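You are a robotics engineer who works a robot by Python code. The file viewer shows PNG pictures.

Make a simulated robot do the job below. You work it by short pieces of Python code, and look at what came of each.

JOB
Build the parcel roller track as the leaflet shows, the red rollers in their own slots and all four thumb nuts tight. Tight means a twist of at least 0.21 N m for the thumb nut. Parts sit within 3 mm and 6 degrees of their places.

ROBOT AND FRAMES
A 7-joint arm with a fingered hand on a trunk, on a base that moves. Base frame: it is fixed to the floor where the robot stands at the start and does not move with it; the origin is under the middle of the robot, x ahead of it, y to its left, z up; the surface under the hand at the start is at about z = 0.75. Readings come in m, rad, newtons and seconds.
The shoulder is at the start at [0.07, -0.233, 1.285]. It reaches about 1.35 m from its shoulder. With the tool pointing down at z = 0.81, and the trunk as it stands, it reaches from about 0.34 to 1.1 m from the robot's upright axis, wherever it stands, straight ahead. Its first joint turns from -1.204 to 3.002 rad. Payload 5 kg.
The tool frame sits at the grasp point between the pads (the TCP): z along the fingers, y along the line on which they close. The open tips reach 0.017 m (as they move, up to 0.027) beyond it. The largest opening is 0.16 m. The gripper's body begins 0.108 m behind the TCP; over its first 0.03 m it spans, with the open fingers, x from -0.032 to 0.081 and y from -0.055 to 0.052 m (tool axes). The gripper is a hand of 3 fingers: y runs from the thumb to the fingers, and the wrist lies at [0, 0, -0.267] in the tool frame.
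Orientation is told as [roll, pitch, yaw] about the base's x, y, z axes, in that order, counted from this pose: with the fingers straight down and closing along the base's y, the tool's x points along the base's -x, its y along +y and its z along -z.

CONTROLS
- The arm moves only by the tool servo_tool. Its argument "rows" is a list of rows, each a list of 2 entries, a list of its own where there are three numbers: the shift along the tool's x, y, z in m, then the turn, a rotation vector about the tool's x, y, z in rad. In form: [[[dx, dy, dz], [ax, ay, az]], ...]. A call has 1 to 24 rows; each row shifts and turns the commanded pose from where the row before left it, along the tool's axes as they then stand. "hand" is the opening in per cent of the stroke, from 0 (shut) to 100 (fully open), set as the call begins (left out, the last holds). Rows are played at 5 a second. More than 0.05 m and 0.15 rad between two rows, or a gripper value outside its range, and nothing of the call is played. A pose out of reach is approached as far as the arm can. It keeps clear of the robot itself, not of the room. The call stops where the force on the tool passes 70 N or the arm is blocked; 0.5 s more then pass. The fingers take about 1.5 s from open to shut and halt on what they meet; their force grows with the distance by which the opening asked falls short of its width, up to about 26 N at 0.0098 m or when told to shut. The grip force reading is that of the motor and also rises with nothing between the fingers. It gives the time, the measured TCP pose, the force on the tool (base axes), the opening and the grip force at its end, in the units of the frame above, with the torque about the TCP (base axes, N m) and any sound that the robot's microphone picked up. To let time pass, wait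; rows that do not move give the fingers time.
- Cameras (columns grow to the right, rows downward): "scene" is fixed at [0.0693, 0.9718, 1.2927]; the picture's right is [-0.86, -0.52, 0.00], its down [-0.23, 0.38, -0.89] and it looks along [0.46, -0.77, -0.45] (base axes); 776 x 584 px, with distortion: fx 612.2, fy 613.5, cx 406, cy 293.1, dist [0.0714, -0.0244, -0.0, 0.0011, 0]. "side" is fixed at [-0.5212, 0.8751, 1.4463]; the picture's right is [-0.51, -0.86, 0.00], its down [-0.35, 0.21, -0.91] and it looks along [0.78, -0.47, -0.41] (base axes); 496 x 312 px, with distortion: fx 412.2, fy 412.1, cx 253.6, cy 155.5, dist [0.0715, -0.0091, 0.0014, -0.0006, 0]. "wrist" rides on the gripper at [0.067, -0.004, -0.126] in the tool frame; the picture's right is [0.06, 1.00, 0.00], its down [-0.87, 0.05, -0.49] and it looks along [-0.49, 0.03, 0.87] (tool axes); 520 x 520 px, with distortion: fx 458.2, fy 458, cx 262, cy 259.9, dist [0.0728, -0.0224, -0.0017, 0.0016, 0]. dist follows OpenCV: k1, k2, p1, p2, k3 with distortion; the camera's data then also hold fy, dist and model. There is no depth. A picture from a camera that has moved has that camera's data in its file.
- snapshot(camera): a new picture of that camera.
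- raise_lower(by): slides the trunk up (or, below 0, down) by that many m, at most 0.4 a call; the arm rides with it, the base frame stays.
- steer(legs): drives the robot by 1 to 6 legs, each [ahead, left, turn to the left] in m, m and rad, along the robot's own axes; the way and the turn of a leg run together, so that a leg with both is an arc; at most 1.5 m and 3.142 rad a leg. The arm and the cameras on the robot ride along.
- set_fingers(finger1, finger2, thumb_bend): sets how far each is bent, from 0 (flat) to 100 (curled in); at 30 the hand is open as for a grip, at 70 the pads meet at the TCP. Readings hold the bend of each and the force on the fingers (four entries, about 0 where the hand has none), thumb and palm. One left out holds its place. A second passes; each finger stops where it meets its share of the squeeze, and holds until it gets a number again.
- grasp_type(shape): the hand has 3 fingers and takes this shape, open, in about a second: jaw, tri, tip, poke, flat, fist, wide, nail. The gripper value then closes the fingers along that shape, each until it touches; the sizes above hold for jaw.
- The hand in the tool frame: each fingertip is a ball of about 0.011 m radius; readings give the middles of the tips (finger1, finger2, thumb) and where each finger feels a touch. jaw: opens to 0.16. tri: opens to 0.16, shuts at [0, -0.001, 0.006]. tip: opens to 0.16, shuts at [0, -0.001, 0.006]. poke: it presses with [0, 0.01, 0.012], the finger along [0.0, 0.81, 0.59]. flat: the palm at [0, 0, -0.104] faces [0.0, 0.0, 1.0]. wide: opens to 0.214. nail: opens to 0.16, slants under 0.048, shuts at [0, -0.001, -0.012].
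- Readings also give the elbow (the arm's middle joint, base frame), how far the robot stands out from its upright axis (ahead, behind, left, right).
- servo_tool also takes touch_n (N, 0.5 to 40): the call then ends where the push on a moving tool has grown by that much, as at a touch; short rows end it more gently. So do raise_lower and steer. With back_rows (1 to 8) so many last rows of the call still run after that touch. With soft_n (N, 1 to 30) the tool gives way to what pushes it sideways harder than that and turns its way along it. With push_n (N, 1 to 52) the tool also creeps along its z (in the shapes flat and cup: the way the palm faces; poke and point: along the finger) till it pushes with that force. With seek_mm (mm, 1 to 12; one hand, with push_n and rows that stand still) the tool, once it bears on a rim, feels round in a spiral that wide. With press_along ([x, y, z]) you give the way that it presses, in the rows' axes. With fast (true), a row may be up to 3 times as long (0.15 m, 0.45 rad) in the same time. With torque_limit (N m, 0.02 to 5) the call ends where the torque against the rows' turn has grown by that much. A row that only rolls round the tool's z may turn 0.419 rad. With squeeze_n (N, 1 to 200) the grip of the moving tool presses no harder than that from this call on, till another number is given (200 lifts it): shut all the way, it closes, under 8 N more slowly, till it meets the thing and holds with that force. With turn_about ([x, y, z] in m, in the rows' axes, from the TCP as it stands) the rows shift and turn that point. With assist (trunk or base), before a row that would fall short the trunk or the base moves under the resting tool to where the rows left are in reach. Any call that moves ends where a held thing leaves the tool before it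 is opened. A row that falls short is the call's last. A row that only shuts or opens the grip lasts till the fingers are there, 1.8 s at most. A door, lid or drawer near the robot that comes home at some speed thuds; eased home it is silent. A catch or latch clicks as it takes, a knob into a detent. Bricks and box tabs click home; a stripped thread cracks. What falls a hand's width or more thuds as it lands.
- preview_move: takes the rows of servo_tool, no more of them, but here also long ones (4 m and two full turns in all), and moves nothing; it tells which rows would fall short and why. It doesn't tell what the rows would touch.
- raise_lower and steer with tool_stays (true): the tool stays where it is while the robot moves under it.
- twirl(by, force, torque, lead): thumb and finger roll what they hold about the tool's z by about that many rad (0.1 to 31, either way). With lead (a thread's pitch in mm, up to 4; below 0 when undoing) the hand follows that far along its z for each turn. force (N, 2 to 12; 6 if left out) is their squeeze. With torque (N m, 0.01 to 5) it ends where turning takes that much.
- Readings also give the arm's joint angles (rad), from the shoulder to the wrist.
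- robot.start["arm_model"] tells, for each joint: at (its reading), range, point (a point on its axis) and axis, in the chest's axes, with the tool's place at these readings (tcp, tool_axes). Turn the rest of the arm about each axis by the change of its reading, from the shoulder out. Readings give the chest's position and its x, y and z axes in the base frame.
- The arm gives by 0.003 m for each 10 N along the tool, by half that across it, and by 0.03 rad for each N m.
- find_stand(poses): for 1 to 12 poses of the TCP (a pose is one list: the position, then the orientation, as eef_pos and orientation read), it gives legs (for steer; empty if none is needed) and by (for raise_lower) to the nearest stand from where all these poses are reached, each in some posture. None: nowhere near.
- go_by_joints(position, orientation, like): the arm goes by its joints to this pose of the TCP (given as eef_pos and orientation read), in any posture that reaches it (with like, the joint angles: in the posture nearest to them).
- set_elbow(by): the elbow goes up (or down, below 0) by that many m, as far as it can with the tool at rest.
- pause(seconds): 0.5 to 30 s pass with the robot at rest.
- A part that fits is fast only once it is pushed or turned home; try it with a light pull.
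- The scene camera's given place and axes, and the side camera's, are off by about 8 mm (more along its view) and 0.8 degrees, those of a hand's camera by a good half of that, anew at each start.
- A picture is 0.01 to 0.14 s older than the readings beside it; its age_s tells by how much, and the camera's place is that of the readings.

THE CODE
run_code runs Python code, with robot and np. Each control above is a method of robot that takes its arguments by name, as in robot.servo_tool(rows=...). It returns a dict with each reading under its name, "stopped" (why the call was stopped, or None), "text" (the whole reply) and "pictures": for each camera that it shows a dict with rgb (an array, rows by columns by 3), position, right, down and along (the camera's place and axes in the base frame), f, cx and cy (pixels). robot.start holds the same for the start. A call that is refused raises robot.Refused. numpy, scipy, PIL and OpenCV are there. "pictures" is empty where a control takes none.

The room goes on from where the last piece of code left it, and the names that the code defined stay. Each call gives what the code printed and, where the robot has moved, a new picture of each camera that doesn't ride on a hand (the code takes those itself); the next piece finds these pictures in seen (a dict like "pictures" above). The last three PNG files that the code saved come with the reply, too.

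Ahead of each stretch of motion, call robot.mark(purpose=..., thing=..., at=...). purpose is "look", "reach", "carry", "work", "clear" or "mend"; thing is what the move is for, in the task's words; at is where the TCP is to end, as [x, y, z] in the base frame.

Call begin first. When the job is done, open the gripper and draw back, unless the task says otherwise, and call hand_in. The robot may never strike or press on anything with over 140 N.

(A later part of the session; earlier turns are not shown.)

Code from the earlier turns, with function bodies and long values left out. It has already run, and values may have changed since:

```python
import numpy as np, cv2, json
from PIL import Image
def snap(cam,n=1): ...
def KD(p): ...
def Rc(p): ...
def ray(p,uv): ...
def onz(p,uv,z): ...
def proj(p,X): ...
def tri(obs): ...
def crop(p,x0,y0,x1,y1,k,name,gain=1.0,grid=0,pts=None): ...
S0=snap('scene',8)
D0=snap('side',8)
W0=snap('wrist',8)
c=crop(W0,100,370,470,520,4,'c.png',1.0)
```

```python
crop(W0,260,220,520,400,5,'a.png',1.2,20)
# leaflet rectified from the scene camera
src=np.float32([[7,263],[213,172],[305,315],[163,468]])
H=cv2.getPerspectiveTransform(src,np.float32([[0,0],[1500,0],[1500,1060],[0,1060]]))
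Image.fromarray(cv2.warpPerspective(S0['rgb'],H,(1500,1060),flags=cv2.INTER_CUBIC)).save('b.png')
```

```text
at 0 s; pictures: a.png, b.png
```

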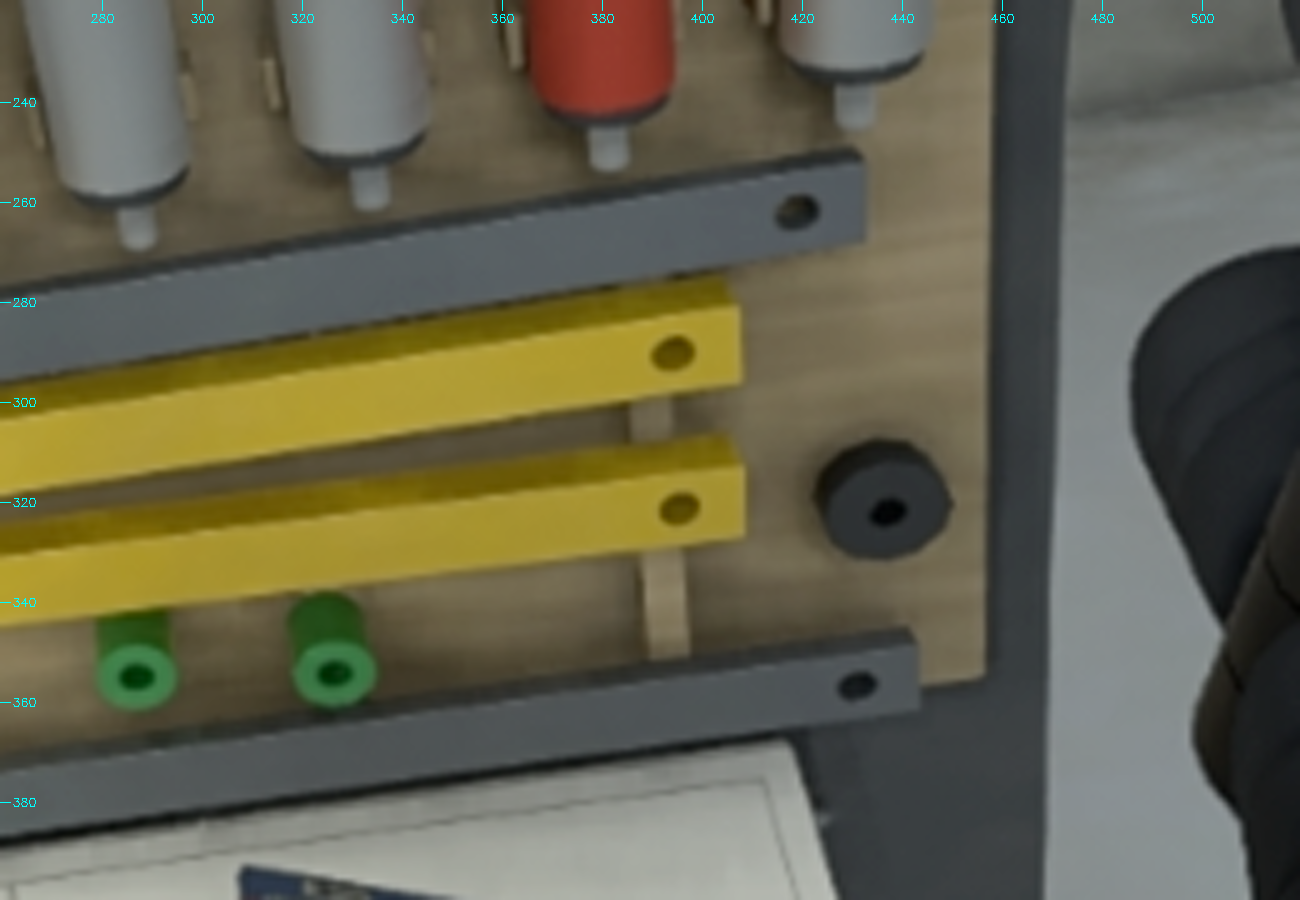

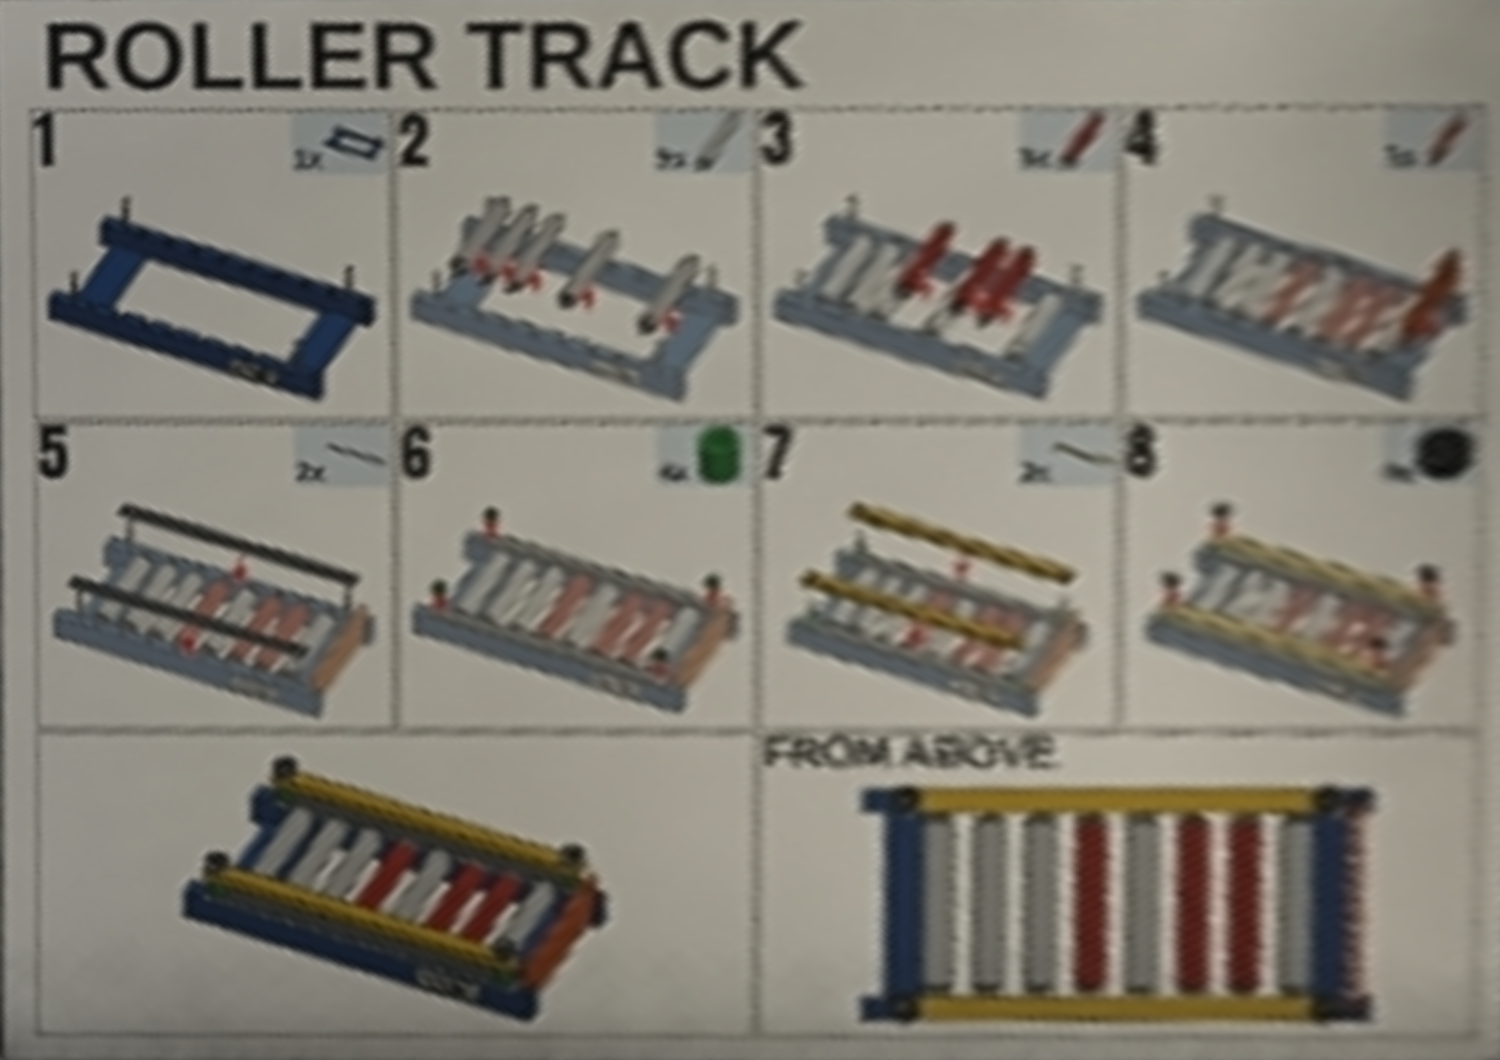

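```python
def C(x0,y0,k): return lambda X,Y:(x0+X/k-.5,y0+Y/k-.5)
wa,wb,wc,wd=C(0,0,5),C(260,0,5),C(0,220,5),C(260,220,5)
sa,sb=C(300,260,6),C(140,370,4); sd=C(120,130,6); sf=C(280,140,7); df=C(250,80,9)
OBS={ # name: wrist0, scene, side
'stripA_R':(wc(454,479),sa(546,412),sd(848,297)),
'stripA_L':(wd(798,211),sb(605,448),sd(297,560)),
'stripB_R':(wc(685,895),sa(84,364),sd(675,230)),
'stripB_L':(wd(857,686),sb(171,383),sd(122,463)),
'railA_R':(wc(368,605),sa(488,335),sd(850,257)),
'railA_L':(wd(673,353),sb(565,347),sd(313,502)),
'railB_R':(wc(414,705),sa(390,319),sd(812,242)),
'railB_L':(wd(679,509),sb(437,320),sd(264,470)),
'nut1':(wd(887,512),sb(302,442),sd(162,510)),
'nut2':(wc(487,850),sa(218,313),sd(750,224)),
'nut3':(wa(115,1124),sa(987,437),sd(1037,357)),
'nut4':(None,sa(960,315),sd(1083,302)),
'sp1':(wd(334,674),sb(465,149),sd(358,391)),
'sp2':(wd(137,677),sb(552,74),sd(438,363)),
'sp3':(wc(105,310),sa(797,345),sd(985,298)),
'sp4':(None,sa(1199,338),sd(1183,340)),
'trayNL':(wb(1027,140),sb(1314,812),sd(520,852)),
'trayFL':(wd(985,677),sb(47,507),sd(45,508)),
'trayNR':(None,sa(1374,360),sd(1291,376)),
'stopFar':(wc(265,1138),sa(160,83),sd(768,110)),
'stopNear':(None,sa(759,152),sd(1003,199)),
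'r1n':(wb(853,247),sb(1308,650),sd(560,768)),
'r2n':(wb(549,315),sb(1344,511),sd(651,712)),
'r3n':(wb(256,377),sb(1377,388),sd(737,664)),
'r4n':(wa(1272,438),sb(1403,280),sd(817,613)),
'r5n':(wa(993,494),sa(1182,934),sd(893,568)),
'r6n':(wa(720,549),sa(1214,805),sd(963,525)),
'r7n':(wa(452,600),sa(1247,688),sd(1031,484)),
'r8n':(wa(186,653),sa(1273,581),sd(1096,446)),
'studFL':(None,sf(155,342),df(197,230)),
'studFR':(None,sf(541,98),df(637,92)),
'studNL':(None,sf(667,392),df(484,309)),
'studNR':(None,sf(975,131),df(909,160)),
'studFLb':(None,sf(169,503),df(199,338)),
'studFRb':(None,sf(547,236),df(630,188)),
'studNRb':(None,sf(969,272),df(905,260)),
}
P0={}
for k,o in OBS.items():
    ob=[(p,uv) for p,uv in zip((W0,S0,D0),o) if uv is not None]
    X,e=tri(ob);P0[k]=X;print(k,X,e)
```

```text
stripA_R [0.5708 0.1924 0.7727] [array([1.5, 0.1]), array([-0.5, -6.2]), array([-0. ,  2.8])]
stripA_L [0.4709 0.5673 0.777 ] [array([1.3, 0.5]), array([ 0.2, -7. ]), array([-0.5,  2.7])]
stripB_R [0.7052 0.2368 0.7718] [array([ 0.5, -1.1]), array([-0.7, -6.4]), array([-0.4,  2.7])]
stripB_L [0.6039 0.612  0.7767] [array([ 0.8, -0.8]), array([-0.3, -7.4]), array([-0.5,  2.5])]
railA_R [0.606  0.1693 0.7777] [array([ 1.4, -0.2]), array([-0.6, -6.3]), array([-0.1,  2.9])]
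railA_L [0.5058 0.5453 0.7831] [array([1.3, 0.2]), array([-0.2, -7.1]), array([-0.3,  2.8])]
railB_R [0.637  0.1767 0.7775] [array([ 1.5, -0.7]), array([-0.9, -6. ]), array([0.1, 2.6])]
railB_L [0.5492 0.5554 0.7823] [array([ 1. , -0.2]), array([-0.3, -7.2]), array([-0.4,  2.7])]
nut1 [0.5526 0.6079 0.7743] [array([ 1. , -0.2]), array([ 0.1, -7.6]), array([-0.6,  2.7])]
nut2 [0.6953 0.1861 0.768 ] [array([ 1.9, -0.9]), array([-1.2, -6.1]), array([0.3, 2.5])]
nut3 [0.4559 0.1374 0.7716] [array([3.9, 1.3]), array([-0.2, -6.3]), array([0.4, 2.9])]
nut4 [0.4915 0.0833 0.7756] [array([-0.1, -5.7]), array([-0.6,  2.9])]
sp1 [0.609  0.4818 0.7773] [array([ 0.8, -0.6]), array([-0.7, -6.8]), array([-0.3,  2.6])]
sp2 [0.6134 0.4328 0.7777] [array([ 1.1, -0.3]), array([-0.8, -6.8]), array([-0.1,  2.8])]
sp3 [0.5266 0.123  0.7742] [array([3.7, 0.5]), array([-0.6, -5.9]), array([0.6, 2.6])]
sp4 [0.4219 0.0659 0.7786] [array([-0.1, -5.5]), array([-0.6,  2.8])]
trayNL [0.2436 0.5574 0.7596] [array([1.3, 1.3]), array([ 0.8, -8.6]), array([-1.1,  3.1])]
trayFL [0.6127 0.6522 0.7585] [array([ 0.3, -1.5]), array([ 0.3, -8.5]), array([-1.1,  2.4])]
trayNR [0.3842 0.0182 0.7598] [array([-0.1, -5.6]), array([-0.6,  2.9])]
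stopFar [0.7505 0.1398 0.815 ] [array([ 2.5, -1.4]), array([-1.4, -6.4]), array([0.5, 2.6])]
stopNear [0.554  0.0973 0.82  ] [array([-0.2, -5.6]), array([-0.5,  2.8])]
r1n [0.2612 0.5274 0.7774] [array([3. , 2.6]), array([ 0.3, -8. ]), array([-0.1,  3.3])]
r2n [0.2744 0.477  0.7774] [array([3.2, 2.6]), array([ 0.2, -8. ]), array([0. , 3.4])]
r3n [0.2872 0.4264 0.7765] [array([3.1, 2.5]), array([ 0.1, -7.1]), array([0.2, 3.1])]
r4n [0.3007 0.3761 0.777 ] [array([3.4, 2.9]), array([ 0.3, -7.4]), array([0.2, 3.3])]
r5n [0.3138 0.3253 0.7769] [array([3.8, 3. ]), array([ 0.3, -7.1]), array([0.3, 3.2])]
r6n [0.3274 0.275  0.7768] [array([4.6, 3.3]), array([ 0.3, -7.1]), array([0.5, 3.2])]
r7n [0.34   0.2248 0.7775] [array([5., 3.]), array([ 0.2, -7.2]), array([0.6, 3.2])]
r8n [0.3537 0.1738 0.7772] [array([5.2, 2.8]), array([ 0.3, -7. ]), array([0.5, 3.2])]
studFL [ 1.0632 -0.1712  0.8522] [array([-0.8, -5.7]), array([-0.1,  2.9])]
studFR [ 1.1649 -0.553   0.8485] [array([-0.7, -5.6]), array([-0.1,  3.1])]
studNL [ 0.8757 -0.2188  0.8526] [array([-0.6, -6.1]), array([-0.2,  3.2])]
studNR [ 0.962  -0.5804  0.8533] [array([-0.6, -5.3]), array([-0.1,  3. ])]
studFLb [ 1.0653 -0.1747  0.7909] [array([-0.6, -5.5]), array([-0.2,  2.9])]
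studFRb [ 1.1615 -0.5493  0.7898] [array([-0.6, -5.7]), array([-0.2,  3.2])]
studNRb [ 0.9724 -0.5949  0.7891] [array([-0.5, -5.4]), array([-0.2,  3.1])]
at 0 s; pictures: none, as the robot has not moved
```

```python
from scipy.spatial.transform import Rotation as Rot
from scipy.optimize import least_squares
R0=np.diag([-1.,1,-1])
def Rori(o): return Rot.from_euler('xyz',o).as_matrix()@R0
def ori(R): return Rot.from_matrix(R@R0.T).as_euler('xyz')
def adj(p,x):
    q=dict(p); M=Rot.from_rotvec(x[3:6]).as_matrix()@Rc(p)
    q['position']=np.array(p['position'])+x[:3]@Rc(p); q['right'],q['down'],q['along']=M
    return q
names=list(OBS)
def res(x):
    cams=[adj(p,x[6*i:6*i+6]) for i,p in enumerate((W0,S0,D0))]
    X=x[18:].reshape(-1,3); r=[]
    for i,c in enumerate(cams):
        idx=[j for j,k in enumerate(names) if OBS[k][i] is not None]
        sg=np.array([1.2 if names[j][0]=='r' and names[j][2]=='n' or names[j].startswith('st') and not names[j].startswith('strip') else 0.4 for j in idx])
        r.append(((proj(c,X[idx])-np.array([OBS[names[j]][i] for j in idx]))/sg[:,None]).ravel())
    r.append(x[:18]/np.array([.003]*3+[.005]*3+([.005,.005,.009]+[.009]*3)*2))
    ix=names.index
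    for a,b in (('trayNL','trayFL'),('trayNL','trayNR'),('stripA_R','stripA_L'),('stripA_R','stripB_R'),('stripA_R','stripB_L'),('railA_R','railA_L'),('railA_R','railB_R'),('railA_R','railB_L'),('r1n','r8n'),('studFL','studFR'),('studFL','studNL'),('studFL','studNR')):
        r.append([(X[ix(a),2]-X[ix(b),2])/0.0005])
    return np.concatenate(r)
s=least_squares(res,np.r_[np.zeros(18),np.array([P0[k] for k in names]).ravel()],x_scale=0.001)
print(s.cost,s.x[:18].reshape(3,6))
P1=dict(zip(names,s.x[18:].reshape(-1,3)))
TH=np.radians(14.8); U=np.array([np.cos(TH),np.sin(TH),0]);V=np.array([-np.sin(TH),np.cos(TH),0]);Z=np.array([0,0,1.])
T=np.array([U,V,Z])
def uvz(X): return np.array(X)@T.T
def xyz(q): return np.array(q,float)@T
for k in names: print(k,P1[k],uvz(P1[k]))
W0c,S0c,D0c=[adj(p,s.x[6*i:6*i+6]) for i,p in enumerate((W0,S0,D0))]
xs0=s.x[:18].reshape(3,6).copy()
```

```text
16.42951333552572 [[ 0.001   0.001   0.0016 -0.0043 -0.0006 -0.0016]
 [ 0.0037 -0.0038 -0.0007 -0.0097 -0.001  -0.0035]
 [ 0.0008  0.0017 -0.0036  0.0033 -0.0016 -0.0031]]
stripA_R [0.5618 0.1962 0.7811] [0.5933 0.0461 0.7811]
stripA_L [0.4675 0.5647 0.7811] [0.5962 0.4266 0.7811]
stripB_R [0.6936 0.2406 0.781 ] [0.732  0.0555 0.781 ]
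stripB_L [0.5995 0.609  0.781 ] [0.7352 0.4357 0.781 ]
railA_R [0.5956 0.1743 0.787 ] [0.6203 0.0163 0.787 ]
railA_L [0.5019 0.5428 0.7871] [0.6239 0.3966 0.7871]
railB_R [0.6261 0.1812 0.787 ] [0.6517 0.0153 0.787 ]
railB_L [0.5447 0.5529 0.7869] [0.6679 0.3954 0.7869]
nut1 [0.5489 0.6051 0.7782] [0.6852 0.4448 0.7782]
nut2 [0.6836 0.1898 0.7774] [0.7094 0.0089 0.7774]
nut3 [0.4498 0.1395 0.7778] [0.4705 0.02   0.7778]
nut4 [0.4882 0.0795 0.7792] [ 0.4923 -0.0479  0.7792]
sp1 [0.6029 0.4801 0.7829] [0.7055 0.3102 0.7829]
sp2 [0.6066 0.4316 0.7835] [0.6968 0.2623 0.7835]
sp3 [0.5186 0.1262 0.7821] [ 0.5337 -0.0104  0.7821]
sp4 [0.4185 0.0621 0.7823] [ 0.4205 -0.0469  0.7823]
trayNL [0.2421 0.556  0.7624] [0.3761 0.4757 0.7624]
trayFL [0.609  0.6496 0.7624] [0.7547 0.4725 0.7624]
trayNR [0.3813 0.0132 0.7624] [ 0.372  -0.0846  0.7624]
stopFar [0.7368 0.1446 0.8241] [ 0.7493 -0.0484  0.8241]
stopNear [0.5497 0.0943 0.8246] [ 0.5556 -0.0492  0.8246]
r1n [0.2591 0.525  0.7797] [0.3846 0.4414 0.7797]
r2n [0.272  0.4749 0.7795] [0.3843 0.3896 0.7795]
r3n [0.2845 0.4246 0.7797] [0.3835 0.3379 0.7797]
r4n [0.2976 0.3746 0.7799] [0.3834 0.2861 0.7799]
r5n [0.3104 0.3241 0.7802] [0.3829 0.2341 0.7802]
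r6n [0.3236 0.2737 0.78  ] [0.3828 0.182  0.78  ]
r7n [0.3361 0.2238 0.7806] [0.3821 0.1305 0.7806]
r8n [0.3498 0.1729 0.7798] [0.3824 0.0778 0.7798]
studFL [ 1.0528 -0.171   0.8603] [ 0.9742 -0.4343  0.8603]
studFR [ 1.1465 -0.5435  0.8603] [ 0.9696 -0.8183  0.8603]
studNL [ 0.8651 -0.2165  0.8603] [ 0.7811 -0.4303  0.8603]
studNR [ 0.9541 -0.5827  0.8603] [ 0.7736 -0.8071  0.8603]
studFLb [ 1.0557 -0.1749  0.7992] [ 0.976  -0.4388  0.7992]
studFRb [ 1.1496 -0.5475  0.7988] [ 0.9716 -0.823   0.7988]
studNRb [ 0.962  -0.5932  0.7977] [ 0.7786 -0.8193  0.7977]
at 0 s; pictures: none, as the robot has not moved
```

```python
TH=np.radians(14.4); U=np.array([np.cos(TH),np.sin(TH),0]);V=np.array([-np.sin(TH),np.cos(TH),0]);T=np.array([U,V,Z])
am=robot.start['arm_model']; AX=np.array(am['axis']);AX/=np.linalg.norm(AX,axis=1,keepdims=True);PT=np.array(am['point']);Q0=np.array(am['at']);RG=np.array(am['range'])
TCP0=np.array(am['tcp']);RT0=np.array(am['tool_axes']).T
def rod(a,t):
    K=np.array([[0,-a[2],a[1]],[a[2],0,-a[0]],[-a[1],a[0],0]]);return np.eye(3)+np.sin(t)*K+(1-np.cos(t))*K@K
def fk(q,jac=False):
    R=np.eye(3);t=np.zeros(3);ps=[];ax=[]
    for i in range(7):
        ps.append(R@PT[i]+t);ax.append(R@AX[i])
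        Ri=rod(AX[i],q[i]-Q0[i]);t=t+R@(PT[i]-Ri@PT[i]);R=R@Ri
    p=R@TCP0+t
    if jac:
        ps=np.array(ps);ax=np.array(ax)
        return p,R@RT0,np.r_[np.cross(ax,p-ps).T,ax.T],ps
    return p,R@RT0
def ik(p,R,q,it=60):
    q=q.copy();mid=RG.mean(1);half=(RG[:,1]-RG[:,0])/2
    for k in range(it):
        pp,RR,J,_=fk(q,True)
        e=np.r_[p-pp,Rot.from_matrix(R@RR.T).as_rotvec()]
        Ji=J.T@np.linalg.inv(J@J.T+1e-4*np.eye(6))
        m=half-np.abs(q-mid)
        g=-np.sign(q-mid)*np.exp(-m/0.15)
        dq=Ji@e+(np.eye(7)-Ji@J)@g*(0.4 if k<it-8 else 0)
        dq*=min(1,0.3/max(1e-9,np.abs(dq).max()))
        q=np.clip(q+dq,RG[:,0],RG[:,1])
    pp,RR=fk(q);err=np.linalg.norm(p-pp)+0.2*np.linalg.norm(Rot.from_matrix(R@RR.T).as_rotvec())
    return q,err,(half-np.abs(q-mid))
def Ry(deg): return Rori([0,0,TH+np.radians(deg)])
tg=[((0.475,0.44,0.78),0),((0.475,0.44,0.90),0),((0.475,0.08,0.78),0),((0.65,-0.045,0.81),0),((0.873,-0.46,0.80),0),((0.873,-0.85,0.82),0),((0.873,-0.8,0.92),0),
    ((0.73,0.25,0.78),-90),((0.60,0.24,0.78),-90),((0.97,-0.635,0.80),-90),((0.97,-0.635,0.92),-90),((0.775,-0.635,0.8),-90),
    ((0.685,0.45,0.775),0),((0.42,-0.045,0.775),0),((0.97,-0.825,0.82),0),((0.97,-0.825,0.90),0),((0.97,-0.44,0.82),0),((0.775,-0.44,0.82),0)]
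def evalstand(u,v,hd,zc,tg=tg,verbose=False):
    b=xyz((u,v,0));h=TH+np.radians(hd);Rb=rod(Z,h);worst=9;q=np.array([1.5,0.5,-1.2,1.4,-0.5,0.5,1.0])
    for t,y in tg:
        p=Rb.T@(xyz(t)-b-np.array([0,0,zc]))-np.array([0.004,0,0]);R=Rb.T@Ry(y)
        q1,e,m=ik(p,R,q,40)
        sc=min(m.min(),(q1[3]-0.35)*0.6) if e<0.002 else -e*5
        if e<0.002:q=q1
        if verbose: print(t,y,np.round(q1,2),round(e,4),round(sc,2),'elbow z',round(fk(q1,True)[3][3][2]+zc,2))
        worst=min(worst,sc)
    return worst
import time;t0=time.time()
for hd in (0,20,40,60):
    for v in (0,-0.1,-0.2,-0.3):
        print(hd,v,[round(evalstand(0.0,v,hd,zc),2) for zc in (1.1,1.2,1.285)])
print(time.time()-t0)
print(robot.find_stand(poses=[list(xyz(t))+[0,0,TH+np.radians(y)] for t,y in [tg[i] for i in (0,2,5,6,7,9,10,12,13,14,15)]])['text'])
```

```text
0 0 [np.float64(-2.57), np.float64(-1.86), np.float64(-1.39)]
0 -0.1 [np.float64(-1.56), np.float64(-1.5), np.float64(-1.64)]
0 -0.2 [np.float64(-2.36), np.float64(-2.5), np.float64(-2.67)]
0 -0.3 [np.float64(-3.17), np.float64(-3.35), np.float64(-3.55)]
20 0 [np.float64(-3.19), np.float64(-1.82), np.float64(-0.93)]
20 -0.1 [np.float64(-0.7), np.float64(-0.53), np.float64(-0.47)]
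20 -0.2 [np.float64(-0.65), np.float64(-0.75), np.float64(-0.93)]
20 -0.3 [np.float64(-1.37), np.float64(-1.47), np.float64(-1.51)]
40 0 [np.float64(-1.55), np.float64(-1.11), np.float64(-11.33)]
40 -0.1 [np.float64(-1.4), np.float64(-0.74), np.float64(-0.54)]
40 -0.2 [np.float64(-2.12), np.float64(-1.43), np.float64(-0.57)]
40 -0.3 [np.float64(-2.84), np.float64(-3.01), np.float64(-0.52)]
60 0 [np.float64(-2.51), np.float64(-1.54), np.float64(-1.3)]
60 -0.1 [np.float64(-3.26), np.float64(-1.24), np.float64(-0.76)]
60 -0.2 [np.float64(-1.12), np.float64(-0.76), np.float64(-0.6)]
60 -0.3 [np.float64(-1.05), np.float64(-0.66), np.float64(-0.6)]
20.30515718460083
legs: [[0.225, 0.0, 0.0], [0.0, 0.0, 0.524]]
by: 0.1
at 0 s; pictures: scene, side
```

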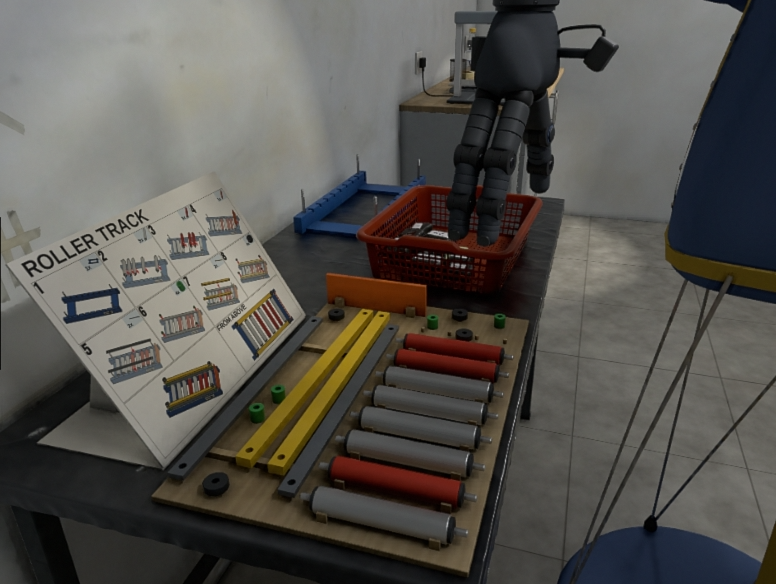

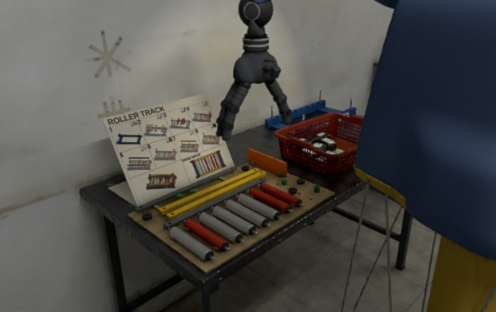

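```python
evalstand(0.0,-0.2,40,1.285,verbose=True)
print()
evalstand(0.1,-0.2,30,1.285,verbose=True)
print(np.linalg.norm(PT[3]-PT[1]),np.linalg.norm(PT[5]-PT[3]),np.linalg.norm(PT[4]-PT[3]),np.linalg.norm(TCP0-PT[5]))
crop(S0,440,0,776,584,2,'a.png',1.7,20)
crop(D0,0,0,496,312,3,'b.png',1.8,20)
```

```text
(0.475, 0.44, 0.78) 0 [ 1.67 -0.05 -2.08  1.36 -1.09  0.2   2.13] 0.0 0.35 elbow z 1.32
(0.475, 0.44, 0.9) 0 [ 1.87 -0.04 -2.1   1.45 -1.07  0.36  2.2 ] 0.0 0.36 elbow z 1.43
(0.475, 0.08, 0.78) 0 [ 1.73  0.47 -2.15  2.19 -1.07 -0.17  2.33] 0.0 0.32 elbow z 1.35
(0.65, -0.045, 0.81) 0 [ 1.8   0.89 -2.17  2.14 -1.14 -0.1   1.88] 0.0 0.33 elbow z 1.35
(0.873, -0.46, 0.8) 0 [ 1.67  1.59 -1.94  1.75 -1.31 -0.05  0.85] 0.0 0.16 elbow z 1.27
(0.873, -0.85, 0.82) 0 [ 1.    1.86 -1.54  1.31 -1.1   0.27  0.22] 0.0 0.36 elbow z 1.35
(0.873, -0.8, 0.92) 0 [ 0.5   1.99 -1.14  1.48 -1.01  0.41  0.4 ] 0.0 0.46 elbow z 1.47
(0.73, 0.25, 0.78) -90 [ 1.36  0.46 -1.53  1.39 -1.47 -0.17  3.  ] 0.0435 -0.22 elbow z 1.18
(0.6, 0.24, 0.78) -90 [ 1.34  0.44 -1.54  1.66 -1.47 -0.22  3.  ] 0.1132 -0.57 elbow z 1.17
(0.97, -0.635, 0.8) -90 [ 0.54  1.62 -0.9   1.34 -1.23  0.12  2.02] 0.0 0.23 elbow z 1.3
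(0.97, -0.635, 0.92) -90 [-0.09  1.94 -0.52  1.46 -1.    0.43  2.2 ] 0.0 0.47 elbow z 1.47
(0.775, -0.635, 0.8) -90 [ 0.3   1.98 -1.12  1.9  -0.71  0.14  2.37] 0.0 0.59 elbow z 1.47
(0.685, 0.45, 0.775) 0 [ 1.6   0.   -2.1   0.94 -1.15  0.33  1.7 ] 0.0 0.32 elbow z 1.28
(0.42, -0.045, 0.775) 0 [ 1.68  0.57 -2.2   2.45 -1.11 -0.36  2.46] 0.0 0.06 elbow z 1.32
(0.97, -0.825, 0.82) 0 [ 1.38  1.65 -1.71  0.99 -1.3   0.19  0.06] 0.0 0.16 elbow z 1.28
(0.97, -0.825, 0.9) 0 [ 0.37  1.77 -0.85  1.08 -1.23  0.38  0.15] 0.0 0.23 elbow z 1.37
(0.97, -0.44, 0.82) 0 [ 1.31  1.45 -1.5   1.49 -1.38 -0.02  0.73] 0.0 0.08 elbow z 1.26
(0.775, -0.44, 0.82) 0 [ 0.96  1.69 -1.28  2.03 -1.26 -0.07  1.04] 0.0 0.2 elbow z 1.31

(0.475, 0.44, 0.78) 0 [ 1.61 -0.31 -1.97  1.3  -1.18  0.14  2.15] 0.0 0.09 elbow z 1.29
(0.475, 0.44, 0.9) 0 [ 1.83 -0.3  -1.96  1.4  -1.15  0.32  2.24] 0.0 0.1 elbow z 1.41
(0.475, 0.08, 0.78) 0 [ 1.72  0.13 -2.12  2.21 -1.05 -0.17  2.51] 0.0 0.31 elbow z 1.35
(0.65, -0.045, 0.81) 0 [ 1.79  0.58 -2.16  2.23 -1.09 -0.13  2.08] 0.0 0.29 elbow z 1.37
(0.873, -0.46, 0.8) 0 [ 1.8   1.44 -2.11  1.96 -1.27 -0.09  1.01] 0.0 0.2 elbow z 1.29
(0.873, -0.85, 0.82) 0 [ 1.05  1.82 -1.47  1.55 -1.17  0.13  0.28] 0.0 0.3 elbow z 1.34
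(0.873, -0.8, 0.92) 0 [ 0.42  1.98 -0.94  1.71 -1.04  0.3   0.48] 0.0 0.43 elbow z 1.47
(0.73, 0.25, 0.78) -90 [ 1.34  0.22 -1.53  1.45 -1.47 -0.23  3.  ] 0.0869 -0.43 elbow z 1.16
(0.6, 0.24, 0.78) -90 [ 1.34  0.17 -1.59  1.69 -1.47 -0.24  3.  ] 0.1471 -0.74 elbow z 1.16
(0.97, -0.635, 0.8) -90 [ 0.68  1.53 -0.91  1.57 -1.34 -0.04  2.13] 0.0 0.12 elbow z 1.26
(0.97, -0.635, 0.92) -90 [ 0.89  1.56 -0.89  1.61 -1.47 -0.    2.14] 0.0589 -0.29 elbow z 1.28
(0.775, -0.635, 0.8) -90 [ 0.45  1.86 -1.05  2.07 -0.94 -0.02  2.37] 0.0 0.44 elbow z 1.41
(0.685, 0.45, 0.775) 0 [ 1.59 -0.24 -2.06  0.97 -1.17  0.29  1.79] 0.0 0.16 elbow z 1.28
(0.42, -0.045, 0.775) 0 [ 1.69  0.16 -2.19  2.47 -1.08 -0.37  2.7 ] 0.0 0.05 elbow z 1.33
(0.97, -0.825, 0.82) 0 [ 1.56  1.64 -1.8   1.31 -1.34  0.06  0.2 ] 0.0 0.13 elbow z 1.28
(0.97, -0.825, 0.9) 0 [ 0.66  1.7  -0.88  1.35 -1.38  0.15  0.23] 0.0 0.09 elbow z 1.34
(0.97, -0.44, 0.82) 0 [ 1.72  1.32 -1.99  1.73 -1.29 -0.01  0.93] 0.0 0.17 elbow z 1.3
(0.775, -0.44, 0.82) 0 [ 1.75  1.52 -2.03  2.2  -1.34 -0.15  1.19] 0.0 0.12 elbow z 1.28
0.5628559051835559 0.44608889248668815 0.42586576523594855 0.26670369326276677
at 0 s; pictures: a.png, b.png
```

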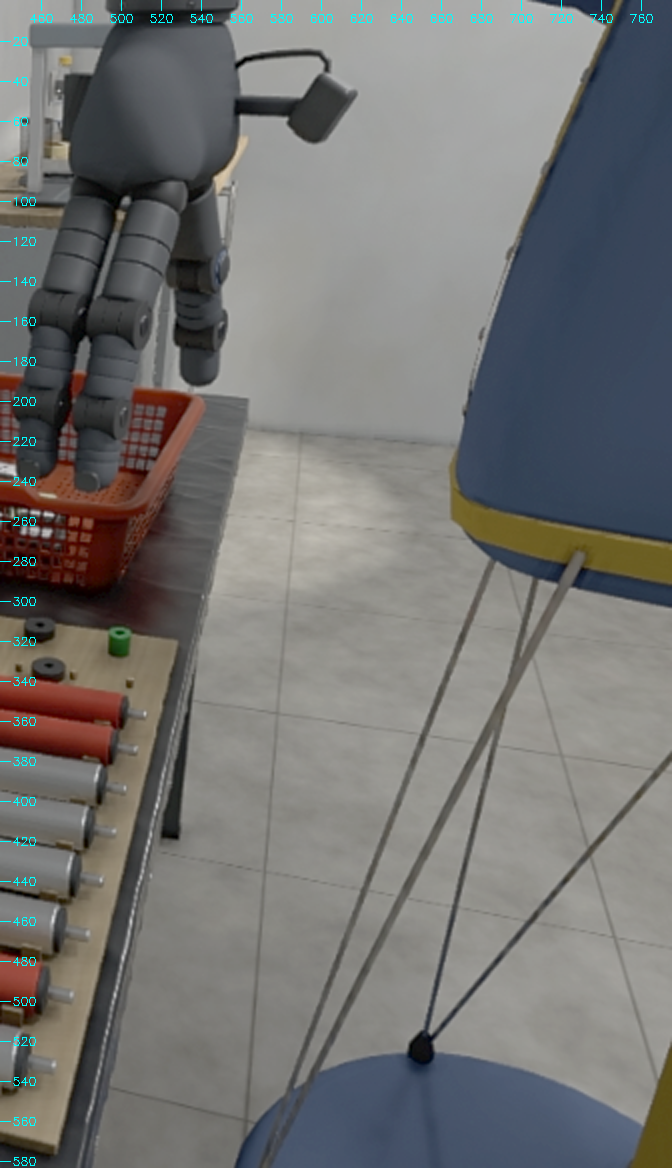

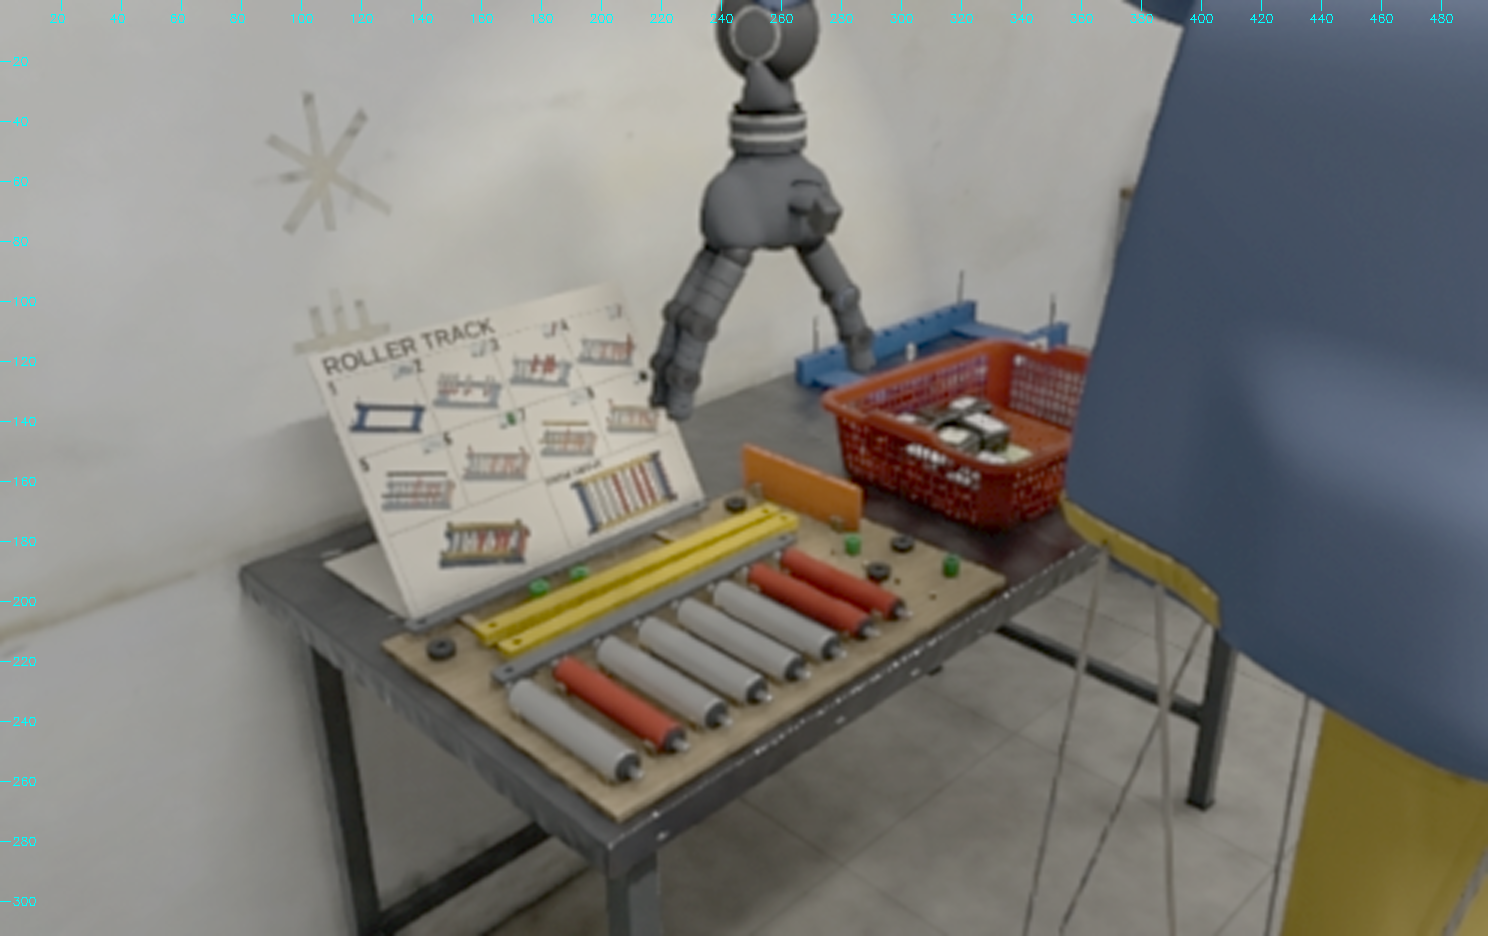

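```python
tg=[(t,(90 if y==-90 else y)) for t,y in tg]
for hd in (30,40,50):
    for v in (-0.15,-0.2,-0.25):
        print(hd,v,[float(round(evalstand(0.02,v,hd,zc,tg),2)) for zc in (1.285,1.35,1.42)])
d3=C(0,0,3)
def two(a,b):
    X,e=tri([(S0c,a),(D0c,b)]);return uvz(X),e
print('basket FL',two((358,235),(274.5,133)))
print('basket FR',two((420,186),(332,113)))
print('basket NL',two((503,252),(333,157)))
print('basket NR',uvz(onz(S0c,(542,200),0.855)))
print('leaf TL',two((7,263),d3(306,356)));print('leaf TR',two((213,172),d3(620,280)))
print('leaf BL',two((163,468),d3(410,618)));print('leaf BR',two((305,315),d3(703,500)))
print('table far left',uvz(onz(D0c,d3(240,570),0.755)),'near left',uvz(onz(D0c,d3(610,848),0.755)),'near right',uvz(onz(S0c,(564,199),0.755)),'far edge',uvz(onz(S0c,(270,238),0.755)))
print('wall foot',uvz(onz(D0c,d3(560,895),0)),uvz(onz(D0c,d3(500,930),0)))
print('legs',uvz(onz(D0c,d3(1200,805),0)))
```

```text
30 -0.15 [0.01, 0.12, 0.21]
30 -0.2 [0.01, 0.1, 0.03]
30 -0.25 [-0.29, -0.46, -0.56]
40 -0.15 [-0.13, 0.06, 0.18]
40 -0.2 [0.04, 0.11, 0.22]
40 -0.25 [-0.09, 0.07, 0.05]
50 -0.15 [-0.41, 0.0, 0.12]
50 -0.2 [-0.14, 0.06, 0.18]
50 -0.25 [0.04, 0.13, 0.23]
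basket FL (array([ 0.7363, -0.1812,  0.8516]), [array([0. , 0.2]), array([ 0. , -0.1])])
basket FR (array([ 0.6986, -0.5232,  0.8623]), [array([-0. , -0.1]), array([0. , 0.1])])
basket NL (array([ 0.4346, -0.1502,  0.8559]), [array([0.2, 2.4]), array([ 0.1, -1.3])])
basket NR [ 0.3972 -0.5105  0.855 ]
leaf TL (array([0.9136, 0.4342, 1.0219]), [array([ 0. , -0.2]), array([0. , 0.1])])
leaf TR (array([0.9304, 0.0016, 1.0144]), [array([-0.1, -0.4]), array([0. , 0.2])])
leaf BL (array([0.7624, 0.4384, 0.7695]), [array([ 0.3, -1.3]), array([-0.2,  0.4])])
leaf BR (array([0.7738, 0.0093, 0.7575]), [array([0.1, 0.6]), array([ 0.1, -0.3])])
table far left [1.0201 0.5017 0.755 ] near left [0.3543 0.5017 0.755 ] near right [ 0.358  -0.8609  0.755 ] far edge [ 1.0304 -0.3412  0.755 ]
wall foot [1.0317 0.1039 0.    ] [1.0388 0.2127 0.    ]
legs [ 0.4056 -0.822  -0.    ]
at 0 s; pictures: none, as the robot has not moved
```

```python
LOG=[]
def show(r,keys=('clock','stopped','ft_force','wrist_torque','width','gripper_force')):
    global last
    last=r;LOG.append({k:v for k,v in r.items() if k!='pictures'})
    o=np.array(r['orientation']);R=T@Rori(o)
    e=np.degrees(ori(R))
    print('uvz',uvz(r['eef_pos']),'rpy(table)',np.round(e,2),*[f'{k}={r.get(k)}' for k in keys])
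    return r
W0['eef']=(np.array(robot.start['eef_pos']),Rori(robot.start['orientation']))
robot.mark(purpose='reach',thing='grey roller',at=[0.296,0.380,1.097])
r=show(robot.raise_lower(by=0.13,tool_stays=True));print(r['text'])
d=xyz((0.02,-0.2,0))[:2];th=TH+np.radians(40)
al=rod(Z,-th/2)[:2,:2]@d/(np.sin(th/2)/(th/2));print(al,th)
r=show(robot.steer(legs=[[float(al[0]),float(al[1]),float(th)]],tool_stays=True));print(r['text'])
W1=snap('wrist',6);crop(W1,0,0,520,520,2,'a.png')
```

```text
uvz [0.3782 0.2948 1.0961] rpy(table) [ -0.17  -0.11 -14.34] clock=1.3 stopped=None ft_force=[-0.6, -0.1, 1.1] wrist_torque=[-0.04, -0.01, -0.01] width=0.16 gripper_force=0.1
clock: 1.3
eef_pos: [0.293, 0.3796, 1.0961]
orientation: [-0.003, -0.002, 0.001]
ft_force: [-0.6, -0.1, 1.1]
wrist_torque: [-0.04, -0.01, -0.01]
width: 0.16
gripper_force: 0.1
shape: jaw
bend: [30.0, 30.0, 30.0]
finger forces: [0.0, 0.1, 0.0, 0.0, 0.0, 0.1]
fingertips: [[0.0152, 0.0905, 0.0066], [-0.0155, 0.0901, 0.0064], [0.0007, -0.0925, 0.0043]]
joint angles: [2.011, -0.415, -1.527, 1.927, -1.299, 0.325, 2.395]
elbow: [0.5189, 0.028, 1.5524]
out of reach, approached as far as the arm can: row 1
trunk travel left (down, up): [-0.727, 0.213]
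robot x, y, heading: [-0.0005, -0.0026, -0.004]
stands out: [0.626, 0.28, 0.482, 0.324]
chest position: [0.0028, 0.0008, 1.3364]
chest axes: [[1.0, 0.0, -0.0028], [0.0, 1.0, -0.0006], [0.0028, 0.0006, 1.0]]
[-0.0258 -0.2072] 0.9494591130849153
uvz [0.3826 0.2933 1.0968] rpy(table) [  0.06   0.23 -14.69] clock=9.2 stopped=None ft_force=[-0.4, -0.4, -1.1] wrist_torque=[-0.01, 0.03, 0.01] width=0.16 gripper_force=0.1
clock: 9.2
eef_pos: [0.2976, 0.3792, 1.0968]
orientation: [0.001, 0.004, -0.005]
ft_force: [-0.4, -0.4, -1.1]
wrist_torque: [-0.01, 0.03, 0.01]
width: 0.16
gripper_force: 0.1
shape: jaw
bend: [30.0, 30.0, 30.0]
finger forces: [0.1, 0.0, 0.1, 0.1, 0.1, 0.0]
fingertips: [[0.0152, 0.0905, 0.0066], [-0.0155, 0.0901, 0.0064], [0.0007, -0.0925, 0.0043]]
joint angles: [1.915, 0.145, -1.693, 1.943, -1.377, 0.286, 2.751]
elbow: [0.6447, 0.1359, 1.5259]
trunk travel left (down, up): [-0.729, 0.211]
robot x, y, heading: [0.0686, -0.1865, 0.941]
stands out: [0.691, 0.28, 0.28, 0.358]
chest position: [0.0726, -0.1832, 1.3382]
chest axes: [[0.5893, 0.8079, -0.0046], [-0.8079, 0.5893, 0.0015], [0.0039, 0.0028, 1.0]]
at 9 s; pictures: scene, side, a.png
```

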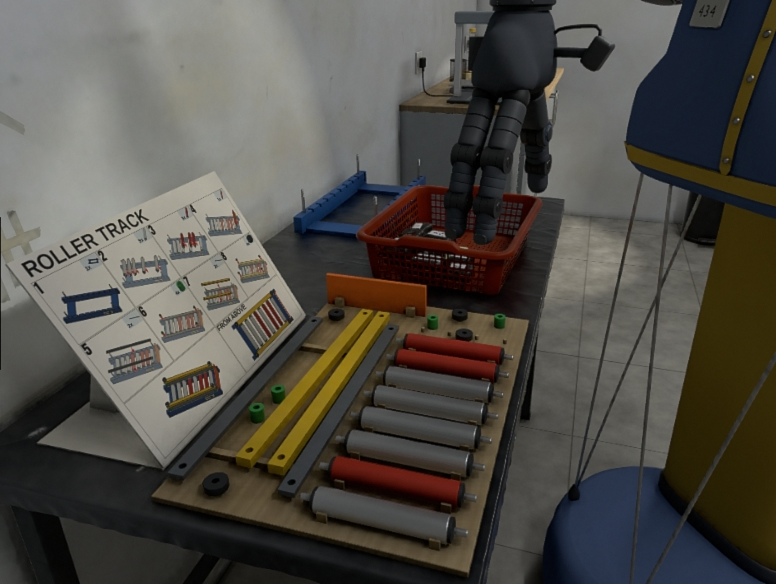

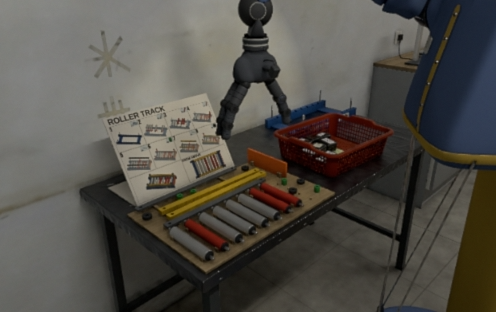

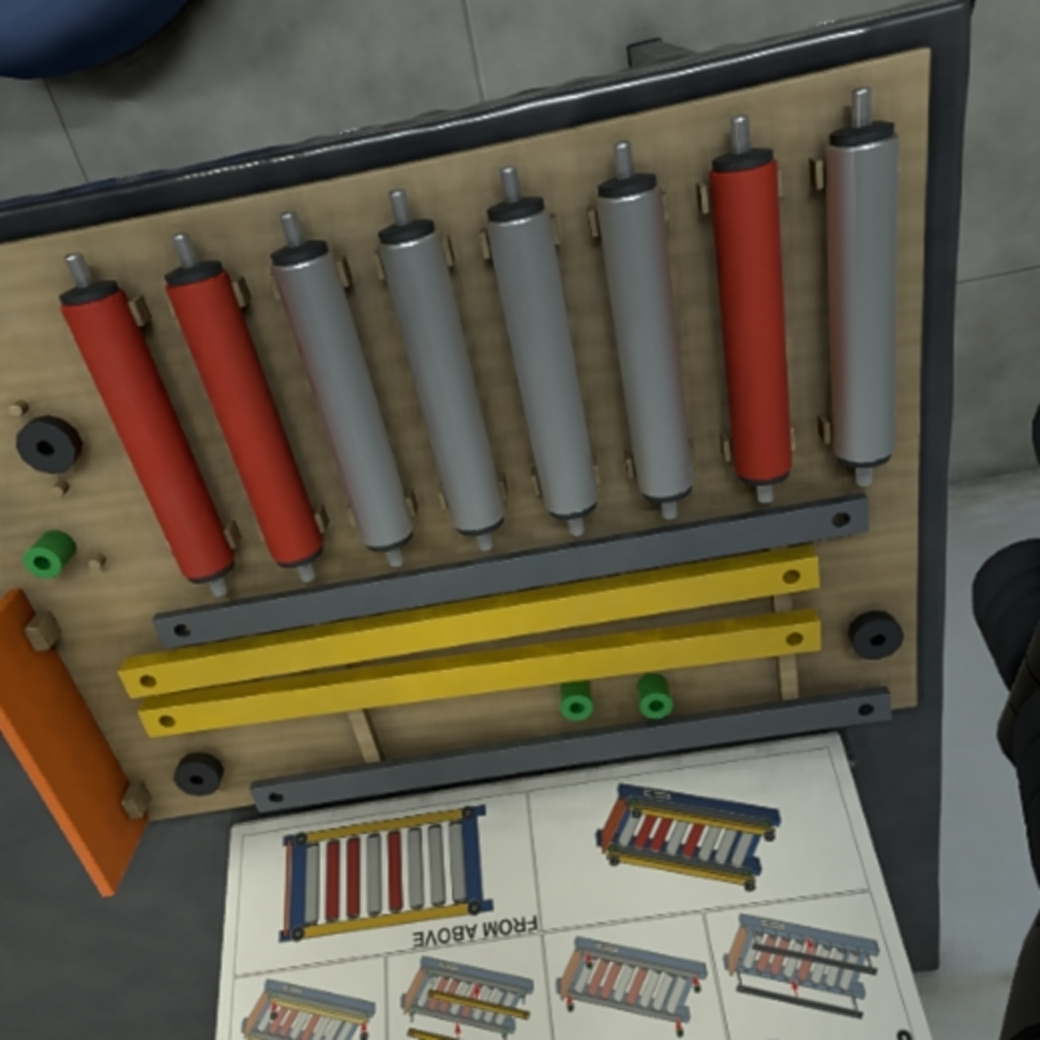

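```python
from scipy.spatial.transform import Slerp
W1['eef']=(np.array(last['eef_pos']),Rori(last['orientation']))
def cur(): return np.array(last['eef_pos']),Rori(last['orientation'])
def Rt(yaw=0,roll=0,pitch=0): return T.T@Rori(np.radians([roll,pitch,yaw]))   # angles about the table's u, v, z
def torows(p,R,poses):
    rows=[]
    for p2,R2 in poses:
        rows.append([[float(a) for a in R.T@(p2-p)],[float(a) for a in Rot.from_matrix(R.T@R2).as_rotvec()]]);p,R=p2,R2
    return rows
def prev(lst):
    p,R=cur();r=robot.preview_move(rows=torows(p,R,[(xyz(t),Rt(y)) for t,y in lst]));print(r['text'])
prev([((0.475,0.44,0.78),0),((0.475,0.44,0.93),0),((0.873,-0.46,0.93),0),((0.873,-0.46,0.80),0),((0.873,-0.85,0.82),0),((0.97,-0.825,0.82),0),((0.97,-0.825,0.92),0),((0.97,-0.44,0.82),0),((0.775,-0.44,0.82),0)])
prev([((0.73,0.25,0.9),90),((0.73,0.25,0.78),90),((0.6,0.25,0.78),90),((0.6,0.25,0.93),90),((0.97,-0.635,0.93),90),((0.97,-0.635,0.8),90),((0.775,-0.635,0.8),90)])
prev([((0.685,0.45,0.775),0),((0.42,-0.045,0.775),0),((0.65,-0.045,0.81),0)])
for zc in (1.338,1.42): 
    print(zc);evalstand(0.02,-0.198,39.5,zc,tg,True)
```

```text
would fall short: row 3 (row 3: joint 3, 5 at its end (1 is at the shoulder); short by 0.082 m and 0.0 rad; another posture of the arm reaches the last pose; with assist the robot looks for a place from which the rows are in reach)
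fingertips at the last pose, as now bent (base frame): [[0.824, -0.15, 0.815], [0.853, -0.142, 0.815], [0.883, -0.322, 0.816]]
would fall short: row 5, 6 (row 5: joint 3, 5 at its end (1 is at the shoulder); short by 0.236 m and 0.0 rad; another posture of the arm reaches the last pose; with assist the robot looks for a place from which the rows are in reach)
fingertips at the last pose, as now bent (base frame): [[0.826, -0.459, 0.794], [0.818, -0.43, 0.794], [0.998, -0.399, 0.796]]
every row is in reach
fingertips at the last pose, as now bent (base frame): [[0.604, 0.202, 0.805], [0.633, 0.209, 0.805], [0.664, 0.029, 0.806]]
1.338
(0.475, 0.44, 0.78) 0 [ 1.58 -0.07 -2.06  1.32 -1.1   0.13  2.11] 0.0 0.33 elbow z 1.33
(0.475, 0.44, 0.9) 0 [ 1.78 -0.07 -2.08  1.44 -1.07  0.28  2.21] 0.0 0.33 elbow z 1.44
(0.475, 0.08, 0.78) 0 [ 1.62  0.44 -2.15  2.16 -1.07 -0.26  2.33] 0.0 0.36 elbow z 1.34
(0.65, -0.045, 0.81) 0 [ 1.68  0.87 -2.14  2.12 -1.11 -0.19  1.88] 0.0 0.35 elbow z 1.36
(0.873, -0.46, 0.8) 0 [ 1.58  1.58 -1.98  1.77 -1.18 -0.08  0.87] 0.0 0.28 elbow z 1.32
(0.873, -0.85, 0.82) 0 [ 1.19  1.84 -1.76  1.32 -1.06  0.23  0.22] 0.0 0.41 elbow z 1.37
(0.873, -0.8, 0.92) 0 [ 0.72  1.94 -1.31  1.5  -1.04  0.31  0.38] 0.0 0.43 elbow z 1.47
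(0.73, 0.25, 0.78) 90 [ 1.59  0.38 -2.07  1.45 -1.09  0.08  0.2 ] 0.0 0.38 elbow z 1.33
(0.6, 0.24, 0.78) 90 [ 1.63  0.32 -2.11  1.7  -1.05 -0.    0.47] 0.0 0.42 elbow z 1.35
(0.97, -0.635, 0.8) 90 [ 1.58  1.6  -2.    1.36 -1.17  0.08 -1.11] 0.0 0.3 elbow z 1.32
(0.97, -0.635, 0.92) 90 [ 1.07  1.66 -1.27  1.42 -1.39  0.07 -1.11] 0.0 0.08 elbow z 1.36
(0.775, -0.635, 0.8) 90 [ 0.86  1.87 -1.53  1.88 -0.9   0.01 -0.87] 0.0 0.56 elbow z 1.42
(0.685, 0.45, 0.775) 0 [ 1.52 -0.02 -2.05  0.91 -1.15  0.24  1.68] 0.0 0.32 elbow z 1.29
(0.42, -0.045, 0.775) 0 [ 1.55  0.53 -2.2   2.4  -1.12 -0.46  2.45] 0.0 0.11 elbow z 1.31
(0.97, -0.825, 0.82) 0 [ 1.45  1.66 -1.91  1.04 -1.18  0.23  0.12] 0.0 0.29 elbow z 1.33
(0.97, -0.825, 0.9) 0 [ 0.91  1.71 -1.3   1.1  -1.26  0.25  0.13] 0.0 0.2 elbow z 1.37
(0.97, -0.44, 0.82) 0 [ 1.24  1.45 -1.54  1.52 -1.28 -0.03  0.76] 0.0 0.19 elbow z 1.3
(0.775, -0.44, 0.82) 0 [ 1.06  1.66 -1.49  2.03 -1.17 -0.14  1.03] 0.0 0.29 elbow z 1.35
1.42
(0.475, 0.44, 0.78) 0 [ 1.43 -0.08 -2.03  1.2  -1.11  0.03  2.01] 0.0 0.32 elbow z 1.33
(0.475, 0.44, 0.9) 0 [ 1.65 -0.07 -2.08  1.36 -1.08  0.18  2.15] 0.0 0.33 elbow z 1.45
(0.475, 0.08, 0.78) 0 [ 1.46  0.44 -2.13  2.05 -1.06 -0.36  2.22] 0.0 0.41 elbow z 1.34
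(0.65, -0.045, 0.81) 0 [ 1.5   0.85 -2.09  2.03 -1.06 -0.28  1.8 ] 0.0 0.4 elbow z 1.38
(0.873, -0.46, 0.8) 0 [ 1.4   1.5  -1.98  1.69 -1.   -0.08  0.86] 0.0 0.47 elbow z 1.39
(0.873, -0.85, 0.82) 0 [ 1.19  1.75 -1.95  1.26 -0.86  0.28  0.28] 0.0 0.55 elbow z 1.43
(0.873, -0.8, 0.92) 0 [ 0.99  1.85 -1.58  1.44 -1.03  0.22  0.34] 0.0 0.44 elbow z 1.48
(0.73, 0.25, 0.78) 90 [ 1.45  0.37 -2.    1.34 -1.08 -0.01  0.12] 0.0 0.38 elbow z 1.34
(0.6, 0.24, 0.78) 90 [ 1.49  0.32 -2.08  1.6  -1.04 -0.09  0.39] 0.0 0.43 elbow z 1.36
(0.97, -0.635, 0.8) 90 [ 1.38  1.52 -2.01  1.29 -0.96  0.15 -1.06] 0.0 0.5 elbow z 1.39
(0.97, -0.635, 0.92) 90 [ 1.39  1.62 -1.73  1.38 -1.25  0.07 -1.11] 0.0 0.22 elbow z 1.41
(0.775, -0.635, 0.8) 90 [ 1.14  1.78 -1.88  1.79 -0.84 -0.06 -0.92] 0.0 0.62 elbow z 1.44
(0.685, 0.45, 0.775) 0 [ 1.38 -0.06 -1.99  0.74 -1.15  0.16  1.56] 0.0 0.24 elbow z 1.3
(0.42, -0.045, 0.775) 0 [ 1.37  0.57 -2.17  2.27 -1.1  -0.57  2.31] 0.0 0.24 elbow z 1.3
(0.97, -0.825, 0.82) 0 [ 1.28  1.57 -2.    1.   -0.94  0.37  0.23] 0.0 0.39 elbow z 1.4
(0.97, -0.825, 0.9) 0 [ 1.24  1.65 -1.74  1.05 -1.15  0.26  0.14] 0.0 0.32 elbow z 1.42
(0.97, -0.44, 0.82) 0 [ 1.33  1.39 -1.82  1.46 -1.09  0.01  0.77] 0.0 0.38 elbow z 1.38
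(0.775, -0.44, 0.82) 0 [ 1.22  1.59 -1.8   1.95 -1.02 -0.2   0.99] 0.0 0.44 elbow z 1.4
at 9 s; pictures: scene, side
```

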